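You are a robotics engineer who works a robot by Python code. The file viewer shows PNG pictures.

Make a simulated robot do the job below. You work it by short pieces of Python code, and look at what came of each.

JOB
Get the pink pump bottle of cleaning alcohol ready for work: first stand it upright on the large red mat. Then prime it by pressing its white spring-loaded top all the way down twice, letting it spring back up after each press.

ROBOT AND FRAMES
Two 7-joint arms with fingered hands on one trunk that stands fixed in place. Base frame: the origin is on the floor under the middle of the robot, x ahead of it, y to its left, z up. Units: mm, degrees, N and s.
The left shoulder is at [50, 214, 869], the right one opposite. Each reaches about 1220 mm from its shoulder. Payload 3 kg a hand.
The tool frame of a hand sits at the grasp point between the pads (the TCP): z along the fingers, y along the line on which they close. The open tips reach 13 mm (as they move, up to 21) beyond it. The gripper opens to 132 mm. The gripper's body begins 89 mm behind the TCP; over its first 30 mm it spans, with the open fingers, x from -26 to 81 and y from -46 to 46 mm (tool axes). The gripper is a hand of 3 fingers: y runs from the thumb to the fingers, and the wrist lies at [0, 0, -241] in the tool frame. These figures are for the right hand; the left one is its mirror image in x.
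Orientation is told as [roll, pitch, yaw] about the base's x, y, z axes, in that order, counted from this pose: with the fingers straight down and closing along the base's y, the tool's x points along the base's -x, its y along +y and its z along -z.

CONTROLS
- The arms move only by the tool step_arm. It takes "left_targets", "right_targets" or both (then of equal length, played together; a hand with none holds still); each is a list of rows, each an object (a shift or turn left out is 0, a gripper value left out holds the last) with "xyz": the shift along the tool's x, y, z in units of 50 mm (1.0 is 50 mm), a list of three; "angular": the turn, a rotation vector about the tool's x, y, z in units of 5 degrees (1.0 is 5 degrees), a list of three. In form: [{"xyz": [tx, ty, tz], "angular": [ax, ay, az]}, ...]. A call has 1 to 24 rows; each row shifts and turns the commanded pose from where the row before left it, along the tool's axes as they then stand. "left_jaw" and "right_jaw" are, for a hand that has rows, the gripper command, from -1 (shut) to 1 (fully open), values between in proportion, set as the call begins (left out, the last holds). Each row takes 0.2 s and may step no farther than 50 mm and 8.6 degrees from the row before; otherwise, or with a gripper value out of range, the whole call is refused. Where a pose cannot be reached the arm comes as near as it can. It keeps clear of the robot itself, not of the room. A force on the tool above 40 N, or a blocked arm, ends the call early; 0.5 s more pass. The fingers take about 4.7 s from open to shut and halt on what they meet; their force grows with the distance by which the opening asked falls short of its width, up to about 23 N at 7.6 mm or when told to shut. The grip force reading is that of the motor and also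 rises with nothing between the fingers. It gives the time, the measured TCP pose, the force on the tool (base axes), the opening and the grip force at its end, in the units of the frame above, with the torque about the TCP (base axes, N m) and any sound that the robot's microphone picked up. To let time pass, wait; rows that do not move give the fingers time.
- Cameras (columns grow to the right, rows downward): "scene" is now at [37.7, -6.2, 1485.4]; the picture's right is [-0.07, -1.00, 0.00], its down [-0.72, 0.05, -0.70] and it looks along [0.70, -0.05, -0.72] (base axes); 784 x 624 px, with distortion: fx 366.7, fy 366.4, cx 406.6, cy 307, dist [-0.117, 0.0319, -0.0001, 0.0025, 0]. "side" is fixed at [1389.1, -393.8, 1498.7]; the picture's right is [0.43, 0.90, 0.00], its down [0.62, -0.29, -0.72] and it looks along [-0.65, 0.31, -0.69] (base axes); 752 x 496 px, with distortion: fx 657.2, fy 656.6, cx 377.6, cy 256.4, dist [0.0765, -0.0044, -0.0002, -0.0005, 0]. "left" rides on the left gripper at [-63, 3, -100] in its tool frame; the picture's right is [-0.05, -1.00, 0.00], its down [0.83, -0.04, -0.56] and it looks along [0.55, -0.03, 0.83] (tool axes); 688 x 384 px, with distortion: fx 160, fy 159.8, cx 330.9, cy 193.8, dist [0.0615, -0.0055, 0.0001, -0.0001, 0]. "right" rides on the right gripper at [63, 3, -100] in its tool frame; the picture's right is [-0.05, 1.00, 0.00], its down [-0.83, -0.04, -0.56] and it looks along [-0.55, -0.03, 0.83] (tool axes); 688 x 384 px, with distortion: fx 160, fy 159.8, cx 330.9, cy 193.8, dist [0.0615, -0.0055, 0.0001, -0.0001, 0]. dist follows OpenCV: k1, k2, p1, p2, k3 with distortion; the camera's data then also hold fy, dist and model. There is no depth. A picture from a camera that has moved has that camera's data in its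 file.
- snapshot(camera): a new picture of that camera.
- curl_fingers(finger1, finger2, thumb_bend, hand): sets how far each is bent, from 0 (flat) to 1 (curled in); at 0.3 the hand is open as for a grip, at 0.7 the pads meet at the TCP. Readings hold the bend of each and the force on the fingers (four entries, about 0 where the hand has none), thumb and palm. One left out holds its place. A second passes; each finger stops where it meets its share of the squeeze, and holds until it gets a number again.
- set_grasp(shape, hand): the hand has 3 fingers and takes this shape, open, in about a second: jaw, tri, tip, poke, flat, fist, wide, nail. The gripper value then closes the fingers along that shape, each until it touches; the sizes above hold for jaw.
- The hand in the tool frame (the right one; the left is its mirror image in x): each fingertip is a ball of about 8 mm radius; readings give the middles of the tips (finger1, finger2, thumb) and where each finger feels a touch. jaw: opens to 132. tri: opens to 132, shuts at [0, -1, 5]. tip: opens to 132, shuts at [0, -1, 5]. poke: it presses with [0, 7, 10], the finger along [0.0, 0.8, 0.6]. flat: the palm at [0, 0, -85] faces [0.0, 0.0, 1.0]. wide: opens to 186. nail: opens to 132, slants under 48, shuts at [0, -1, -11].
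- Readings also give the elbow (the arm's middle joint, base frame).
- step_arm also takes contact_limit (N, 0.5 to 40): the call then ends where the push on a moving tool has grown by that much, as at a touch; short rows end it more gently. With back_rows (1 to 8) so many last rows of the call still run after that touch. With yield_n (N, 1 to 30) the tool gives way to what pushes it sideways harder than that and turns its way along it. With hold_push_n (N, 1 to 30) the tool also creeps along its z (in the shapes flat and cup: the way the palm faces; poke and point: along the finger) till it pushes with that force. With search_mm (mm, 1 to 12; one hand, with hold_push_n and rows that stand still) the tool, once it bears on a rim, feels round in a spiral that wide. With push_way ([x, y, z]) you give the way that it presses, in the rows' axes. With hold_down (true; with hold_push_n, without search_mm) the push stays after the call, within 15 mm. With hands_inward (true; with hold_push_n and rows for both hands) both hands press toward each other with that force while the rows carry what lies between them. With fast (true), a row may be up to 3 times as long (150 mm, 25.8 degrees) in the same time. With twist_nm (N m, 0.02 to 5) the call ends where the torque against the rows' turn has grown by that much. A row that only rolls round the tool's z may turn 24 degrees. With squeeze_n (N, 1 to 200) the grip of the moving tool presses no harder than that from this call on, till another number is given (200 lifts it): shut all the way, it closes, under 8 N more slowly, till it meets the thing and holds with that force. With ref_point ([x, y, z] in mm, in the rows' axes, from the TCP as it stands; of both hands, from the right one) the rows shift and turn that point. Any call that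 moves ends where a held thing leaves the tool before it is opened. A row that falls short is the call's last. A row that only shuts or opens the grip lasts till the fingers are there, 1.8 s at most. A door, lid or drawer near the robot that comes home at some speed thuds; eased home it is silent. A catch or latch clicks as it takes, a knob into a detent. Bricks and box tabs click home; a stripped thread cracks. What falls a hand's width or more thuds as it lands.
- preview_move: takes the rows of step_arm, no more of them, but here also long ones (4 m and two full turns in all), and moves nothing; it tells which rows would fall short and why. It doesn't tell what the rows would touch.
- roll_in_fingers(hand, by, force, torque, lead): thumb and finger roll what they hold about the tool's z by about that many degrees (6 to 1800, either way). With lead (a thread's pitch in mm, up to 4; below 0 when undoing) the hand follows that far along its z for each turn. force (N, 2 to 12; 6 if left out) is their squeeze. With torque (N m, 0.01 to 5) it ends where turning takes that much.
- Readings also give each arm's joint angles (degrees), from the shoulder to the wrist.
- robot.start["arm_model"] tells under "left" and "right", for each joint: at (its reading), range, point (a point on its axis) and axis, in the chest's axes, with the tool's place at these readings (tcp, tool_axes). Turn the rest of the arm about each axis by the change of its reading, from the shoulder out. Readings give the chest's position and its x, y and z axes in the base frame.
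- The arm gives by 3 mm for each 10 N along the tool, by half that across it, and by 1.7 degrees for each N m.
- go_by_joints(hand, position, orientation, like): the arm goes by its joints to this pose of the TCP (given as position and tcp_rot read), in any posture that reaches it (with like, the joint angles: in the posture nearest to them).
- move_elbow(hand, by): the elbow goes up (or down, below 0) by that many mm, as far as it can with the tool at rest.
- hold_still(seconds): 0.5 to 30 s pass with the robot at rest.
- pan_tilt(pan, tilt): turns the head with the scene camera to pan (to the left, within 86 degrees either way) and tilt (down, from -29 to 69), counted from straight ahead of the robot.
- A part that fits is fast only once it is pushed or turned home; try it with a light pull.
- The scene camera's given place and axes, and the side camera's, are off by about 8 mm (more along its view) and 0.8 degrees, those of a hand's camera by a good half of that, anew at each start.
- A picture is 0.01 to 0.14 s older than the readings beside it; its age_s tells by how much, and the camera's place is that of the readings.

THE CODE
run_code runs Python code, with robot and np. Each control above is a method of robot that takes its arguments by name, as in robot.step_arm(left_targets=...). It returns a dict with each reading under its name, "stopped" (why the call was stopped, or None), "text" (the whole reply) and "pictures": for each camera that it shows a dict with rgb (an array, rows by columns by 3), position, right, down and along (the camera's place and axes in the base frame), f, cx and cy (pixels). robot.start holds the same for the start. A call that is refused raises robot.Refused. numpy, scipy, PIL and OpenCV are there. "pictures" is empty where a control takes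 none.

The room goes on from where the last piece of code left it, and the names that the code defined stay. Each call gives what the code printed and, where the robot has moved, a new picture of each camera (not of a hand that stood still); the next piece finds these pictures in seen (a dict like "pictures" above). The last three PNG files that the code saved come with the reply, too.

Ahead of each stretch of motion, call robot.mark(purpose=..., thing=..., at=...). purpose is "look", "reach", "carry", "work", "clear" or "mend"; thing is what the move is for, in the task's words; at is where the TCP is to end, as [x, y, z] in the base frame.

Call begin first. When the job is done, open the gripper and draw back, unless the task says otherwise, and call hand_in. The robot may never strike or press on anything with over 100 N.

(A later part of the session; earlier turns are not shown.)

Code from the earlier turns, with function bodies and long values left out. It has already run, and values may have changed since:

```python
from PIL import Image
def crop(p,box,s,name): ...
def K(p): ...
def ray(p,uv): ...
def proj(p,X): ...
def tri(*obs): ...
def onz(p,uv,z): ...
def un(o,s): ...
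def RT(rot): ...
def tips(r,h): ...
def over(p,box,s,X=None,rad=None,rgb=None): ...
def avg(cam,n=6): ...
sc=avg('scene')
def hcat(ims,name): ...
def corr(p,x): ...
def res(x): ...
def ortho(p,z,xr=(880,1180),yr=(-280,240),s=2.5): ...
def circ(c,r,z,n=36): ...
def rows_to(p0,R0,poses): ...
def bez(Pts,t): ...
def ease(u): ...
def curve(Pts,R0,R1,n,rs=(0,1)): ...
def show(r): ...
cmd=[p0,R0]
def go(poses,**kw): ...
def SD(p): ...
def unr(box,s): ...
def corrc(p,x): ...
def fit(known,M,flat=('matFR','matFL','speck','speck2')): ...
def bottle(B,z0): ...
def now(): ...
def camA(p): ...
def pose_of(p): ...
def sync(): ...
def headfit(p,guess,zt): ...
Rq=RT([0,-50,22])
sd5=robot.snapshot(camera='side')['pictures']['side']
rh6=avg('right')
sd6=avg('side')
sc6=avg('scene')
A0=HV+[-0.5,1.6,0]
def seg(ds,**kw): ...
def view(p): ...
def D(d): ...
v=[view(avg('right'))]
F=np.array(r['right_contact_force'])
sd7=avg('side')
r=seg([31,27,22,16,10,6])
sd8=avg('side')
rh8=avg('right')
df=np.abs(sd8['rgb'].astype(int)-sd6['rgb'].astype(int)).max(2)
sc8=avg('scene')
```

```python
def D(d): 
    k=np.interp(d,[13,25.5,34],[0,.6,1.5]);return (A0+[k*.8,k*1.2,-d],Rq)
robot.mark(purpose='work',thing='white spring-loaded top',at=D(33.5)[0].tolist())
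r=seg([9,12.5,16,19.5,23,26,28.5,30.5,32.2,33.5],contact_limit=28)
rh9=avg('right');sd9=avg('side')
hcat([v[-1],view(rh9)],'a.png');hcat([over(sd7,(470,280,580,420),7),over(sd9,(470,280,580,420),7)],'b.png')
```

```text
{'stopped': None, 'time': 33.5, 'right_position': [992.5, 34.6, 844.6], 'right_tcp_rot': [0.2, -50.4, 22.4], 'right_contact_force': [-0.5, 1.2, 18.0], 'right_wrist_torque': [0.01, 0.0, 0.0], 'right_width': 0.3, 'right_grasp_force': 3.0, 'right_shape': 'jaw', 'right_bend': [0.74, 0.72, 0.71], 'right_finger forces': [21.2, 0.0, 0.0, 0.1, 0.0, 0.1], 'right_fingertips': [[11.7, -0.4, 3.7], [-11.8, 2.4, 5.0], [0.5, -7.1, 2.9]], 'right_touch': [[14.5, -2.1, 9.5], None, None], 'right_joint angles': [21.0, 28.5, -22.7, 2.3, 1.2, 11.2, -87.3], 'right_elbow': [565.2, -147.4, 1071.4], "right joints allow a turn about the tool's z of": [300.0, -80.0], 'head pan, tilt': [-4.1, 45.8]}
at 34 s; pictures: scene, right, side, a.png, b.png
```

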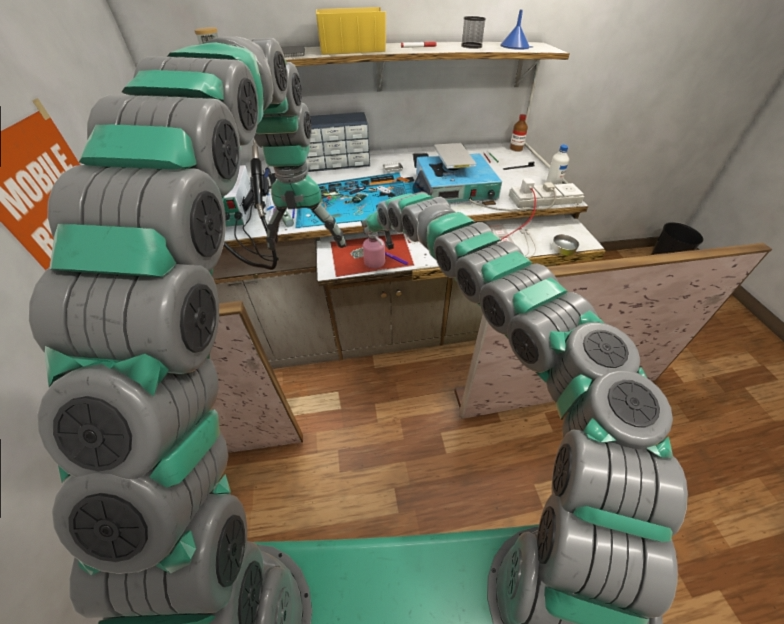

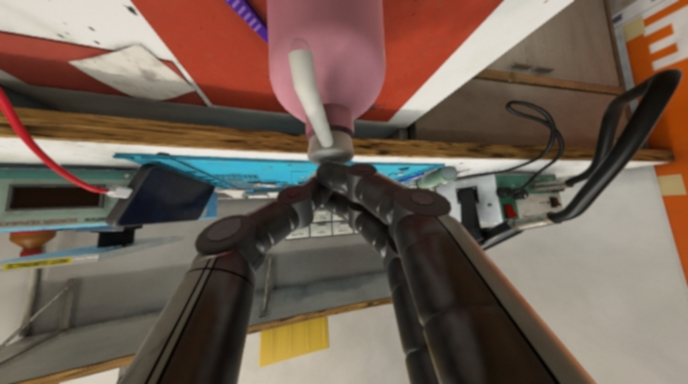

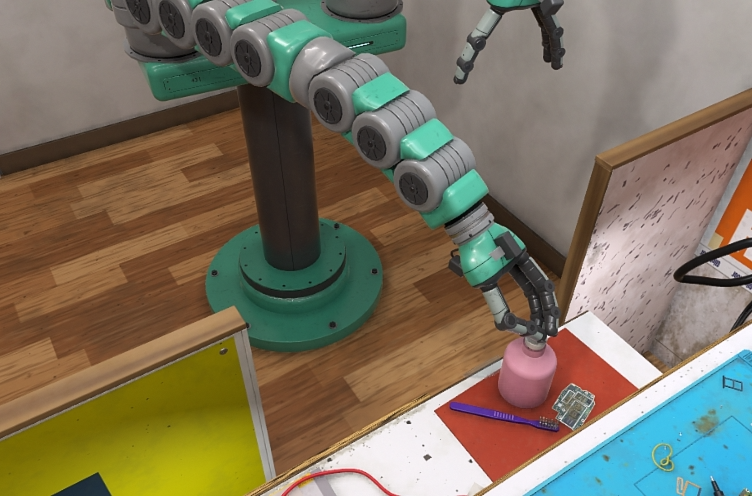

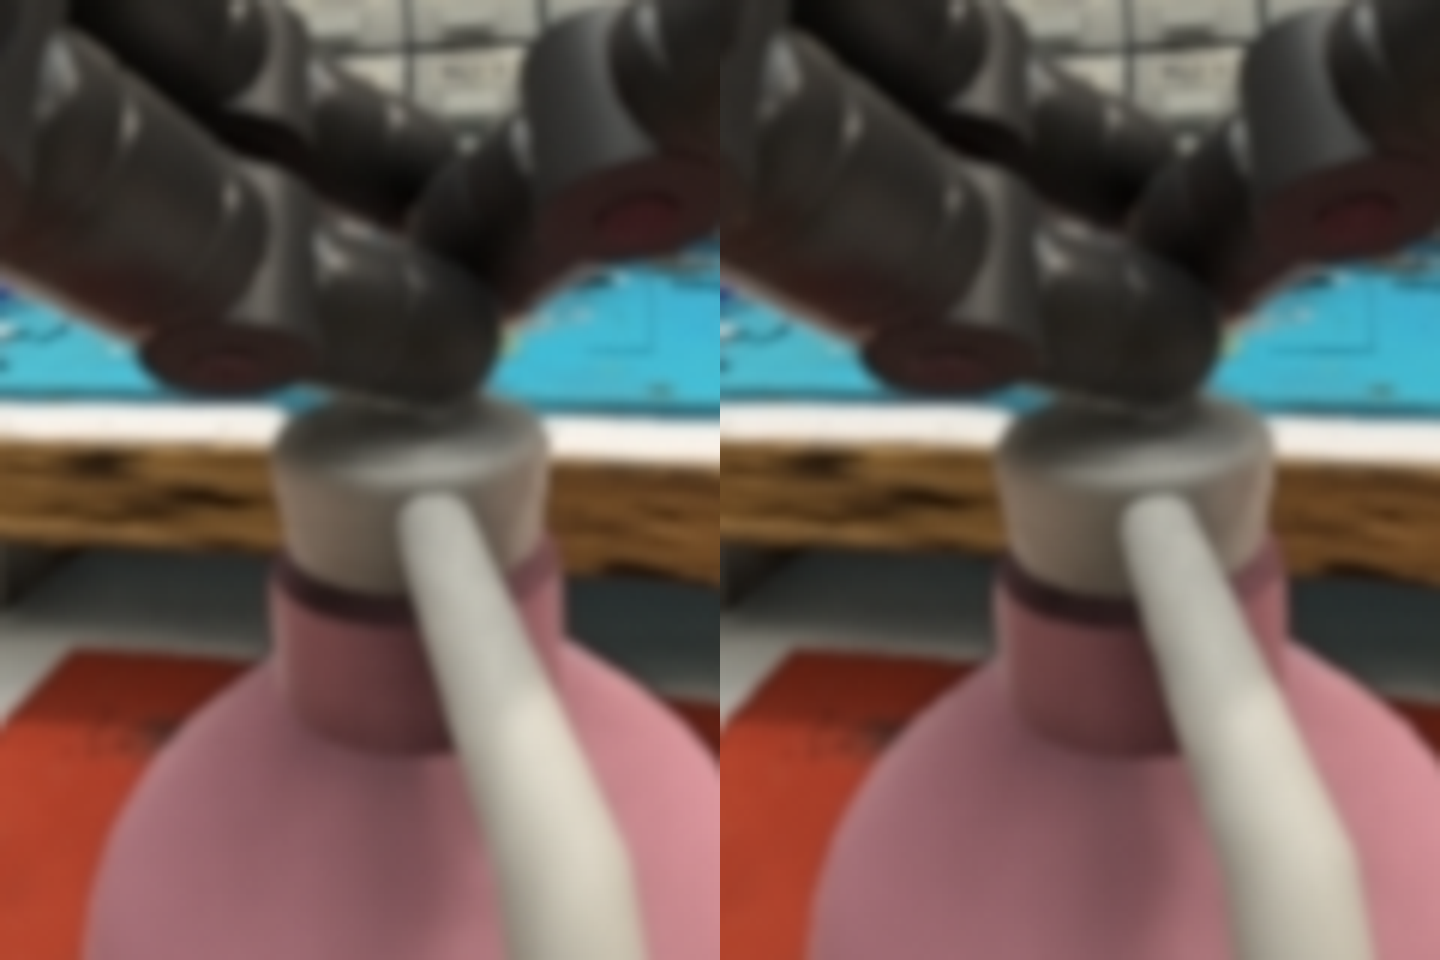

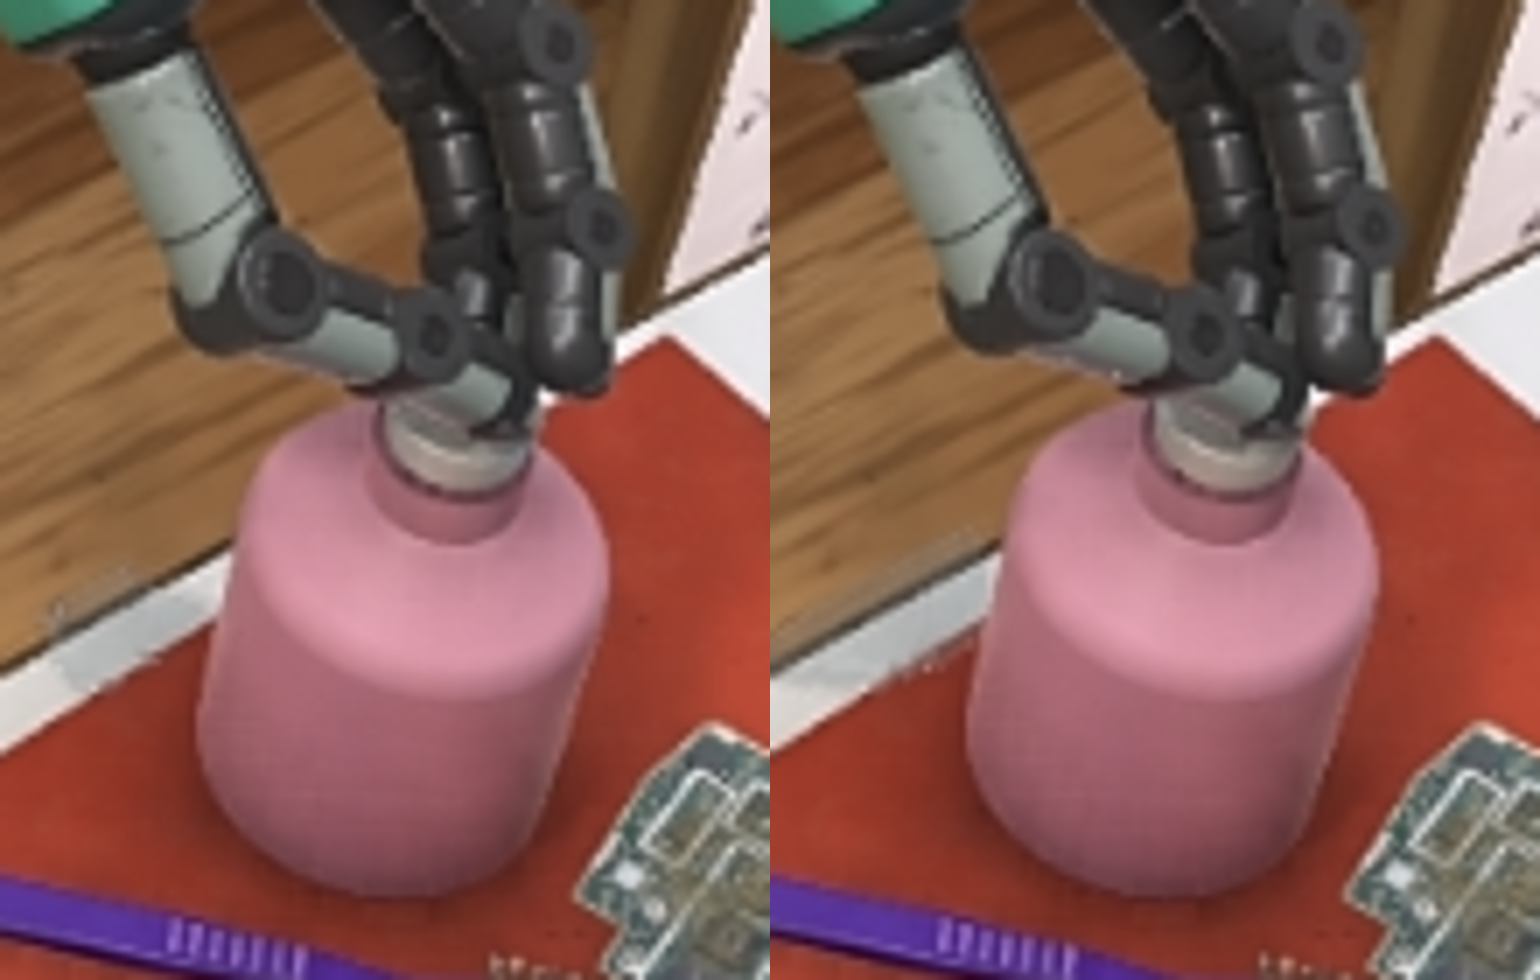

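```python
END=np.array([880,-70,980.]);U=D(0)[0]
out=curve([U,U+[0,0,50],END],Rq,Rq,16)
pv=robot.preview_move(right_targets=rows_to(cmd[0],cmd[1],[D(0)]+out));print(pv['text'])
robot.mark(purpose='work',thing='white spring-loaded top',at=U.tolist())
r=seg([31,27,22,16,9,0])
if 'every row is in reach' in pv['text'] and not r['stopped']:
    robot.mark(purpose='clear',thing='pink pump bottle',at=END.tolist())
    r=go(out+[(END,Rq)]*6,right_jaw=1)
sdA=avg('side');scA=avg('scene')
hcat([over(sd5,(420,290,650,490),3.5),over(sdA,(420,290,650,490),3.5)],'a.png')
hcat([over(sc,(300,130,540,300),3.4),over(scA,(300,130,540,300),3.4)],'b.png')
```

```text
every row is in reach
right fingertips at the last pose, as now bent (base frame): [[874.0, -72.0, 969.0], [889.0, -64.0, 987.0], [884.0, -76.0, 979.0]]
{'stopped': None, 'time': 35.1, 'right_position': [992.6, 30.6, 868.5], 'right_tcp_rot': [0.2, -50.1, 22.1], 'right_contact_force': [-0.2, 1.2, -0.5], 'right_wrist_torque': [0.04, -0.03, 0.0], 'right_width': 0.3, 'right_grasp_force': 3.1, 'right_shape': 'jaw', 'right_bend': [0.72, 0.72, 0.71], 'right_finger forces': [0.1, 0.0, 0.0, 0.1, 0.0, 0.1], 'right_fingertips': [[12.3, 1.9, 4.6], [-11.8, 2.4, 5.0], [0.5, -7.1, 2.9]], 'right_joint angles': [21.9, 28.1, -23.1, 1.6, 2.3, 12.5, -87.4], 'right_elbow': [563.4, -153.1, 1088.8], "right joints allow a turn about the tool's z of": [290.0, -80.0], 'head pan, tilt': [-4.1, 45.8]}
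{'stopped': None, 'time': 39.6, 'right_position': [880.3, -70.5, 980.4], 'right_tcp_rot': [0.2, -50.2, 22.1], 'right_contact_force': [-0.4, 0.4, 0.0], 'right_mean force': [0.12, -0.59, -0.33], 'right_wrist_torque': [0.02, 0.01, 0.0], 'right_width': 131.5, 'right_grasp_force': 0.0, 'right_shape': 'jaw', 'right_bend': [0.3, 0.3, 0.3], 'right_finger forces': [0.0, 0.0, 0.1, 0.0, 0.0, 0.0], 'right_fingertips': [[12.8, 74.1, 6.1], [-11.5, 73.8, 6.4], [0.1, -76.5, 4.7]], 'right_joint angles': [43.1, 10.9, -35.9, 12.2, 90.8, 11.5, -137.2], 'right_elbow': [439.3, -150.3, 1237.7], "right joints allow a turn about the tool's z of": [330.0, -30.0], 'head pan, tilt': [-4.1, 45.8]}
at 40 s; pictures: scene, right, side, a.png, b.png
```

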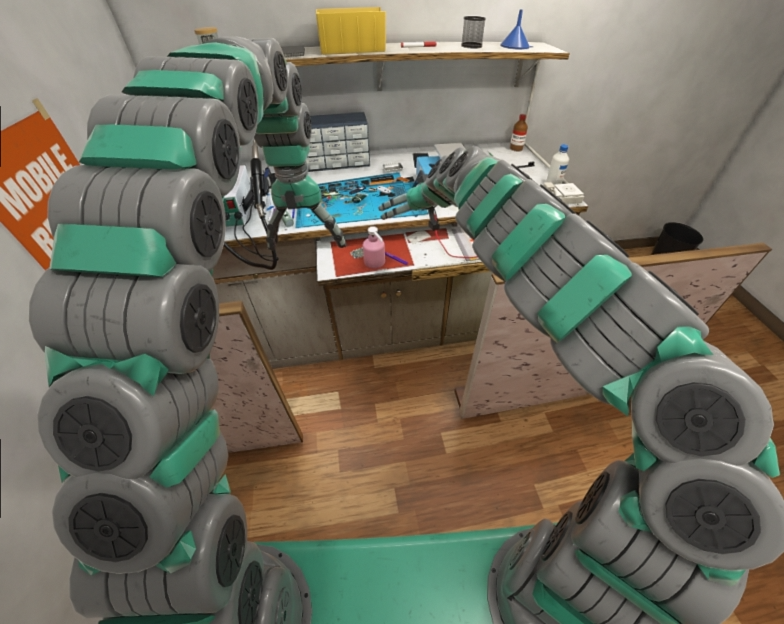

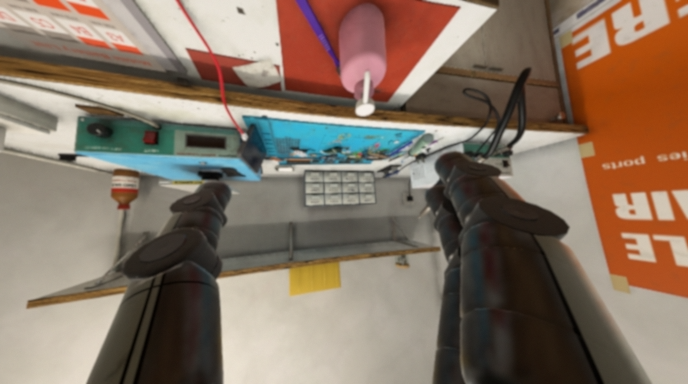

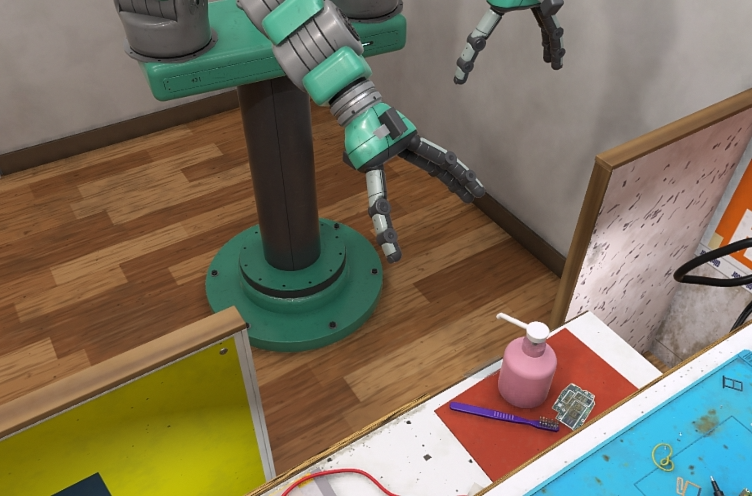

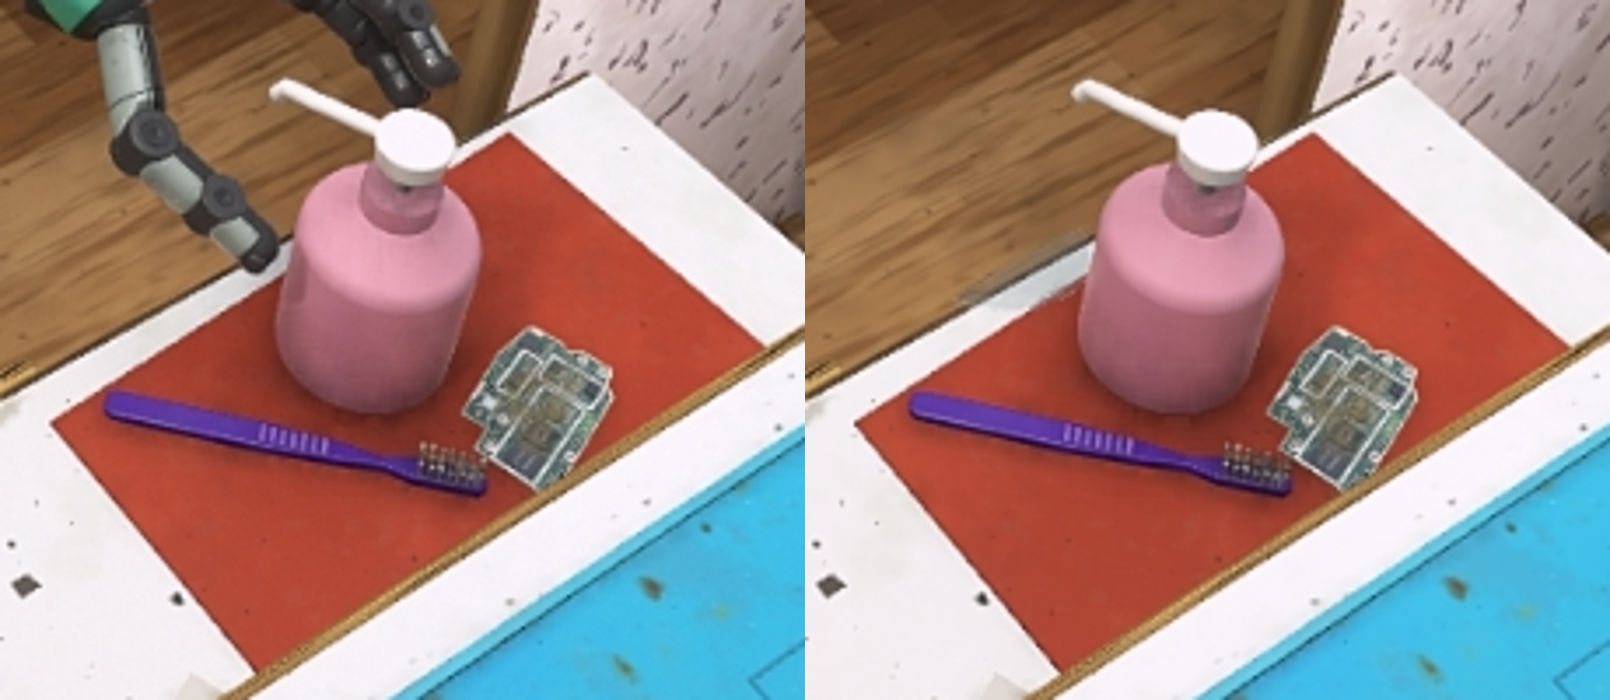

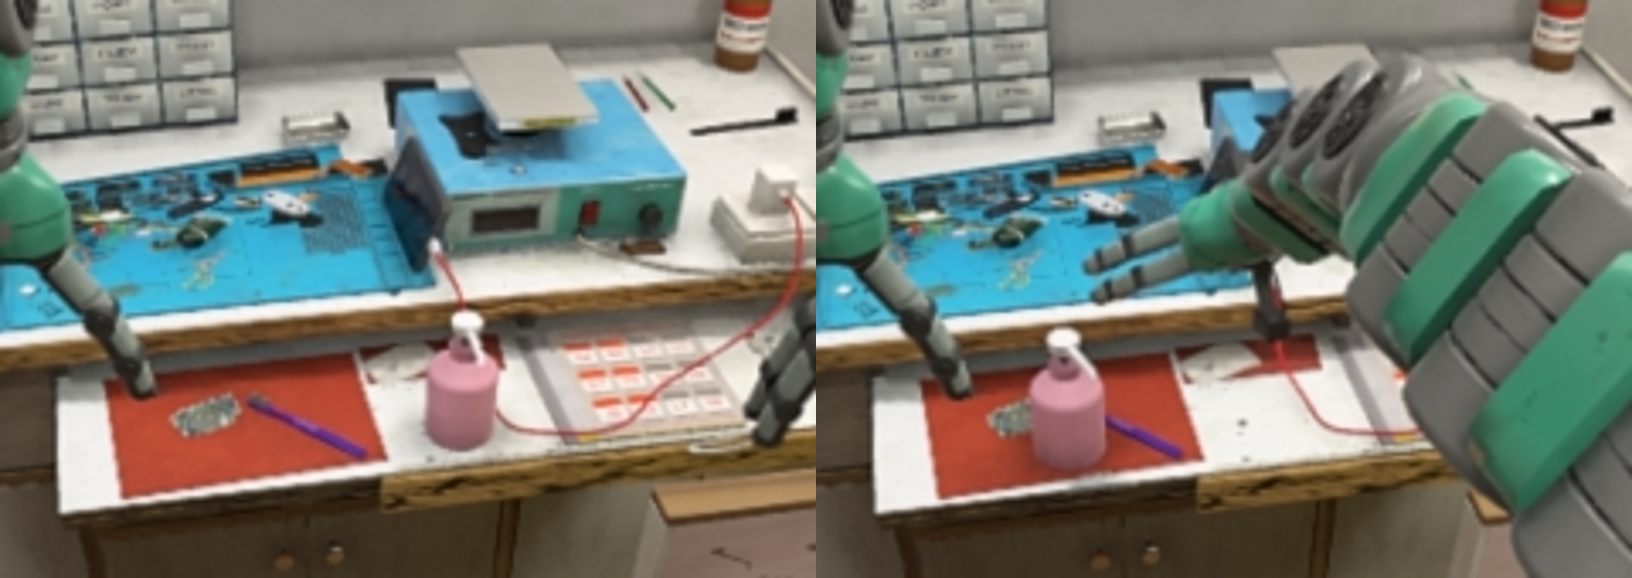

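Request:
hand_in()

```text
Handed in.
```

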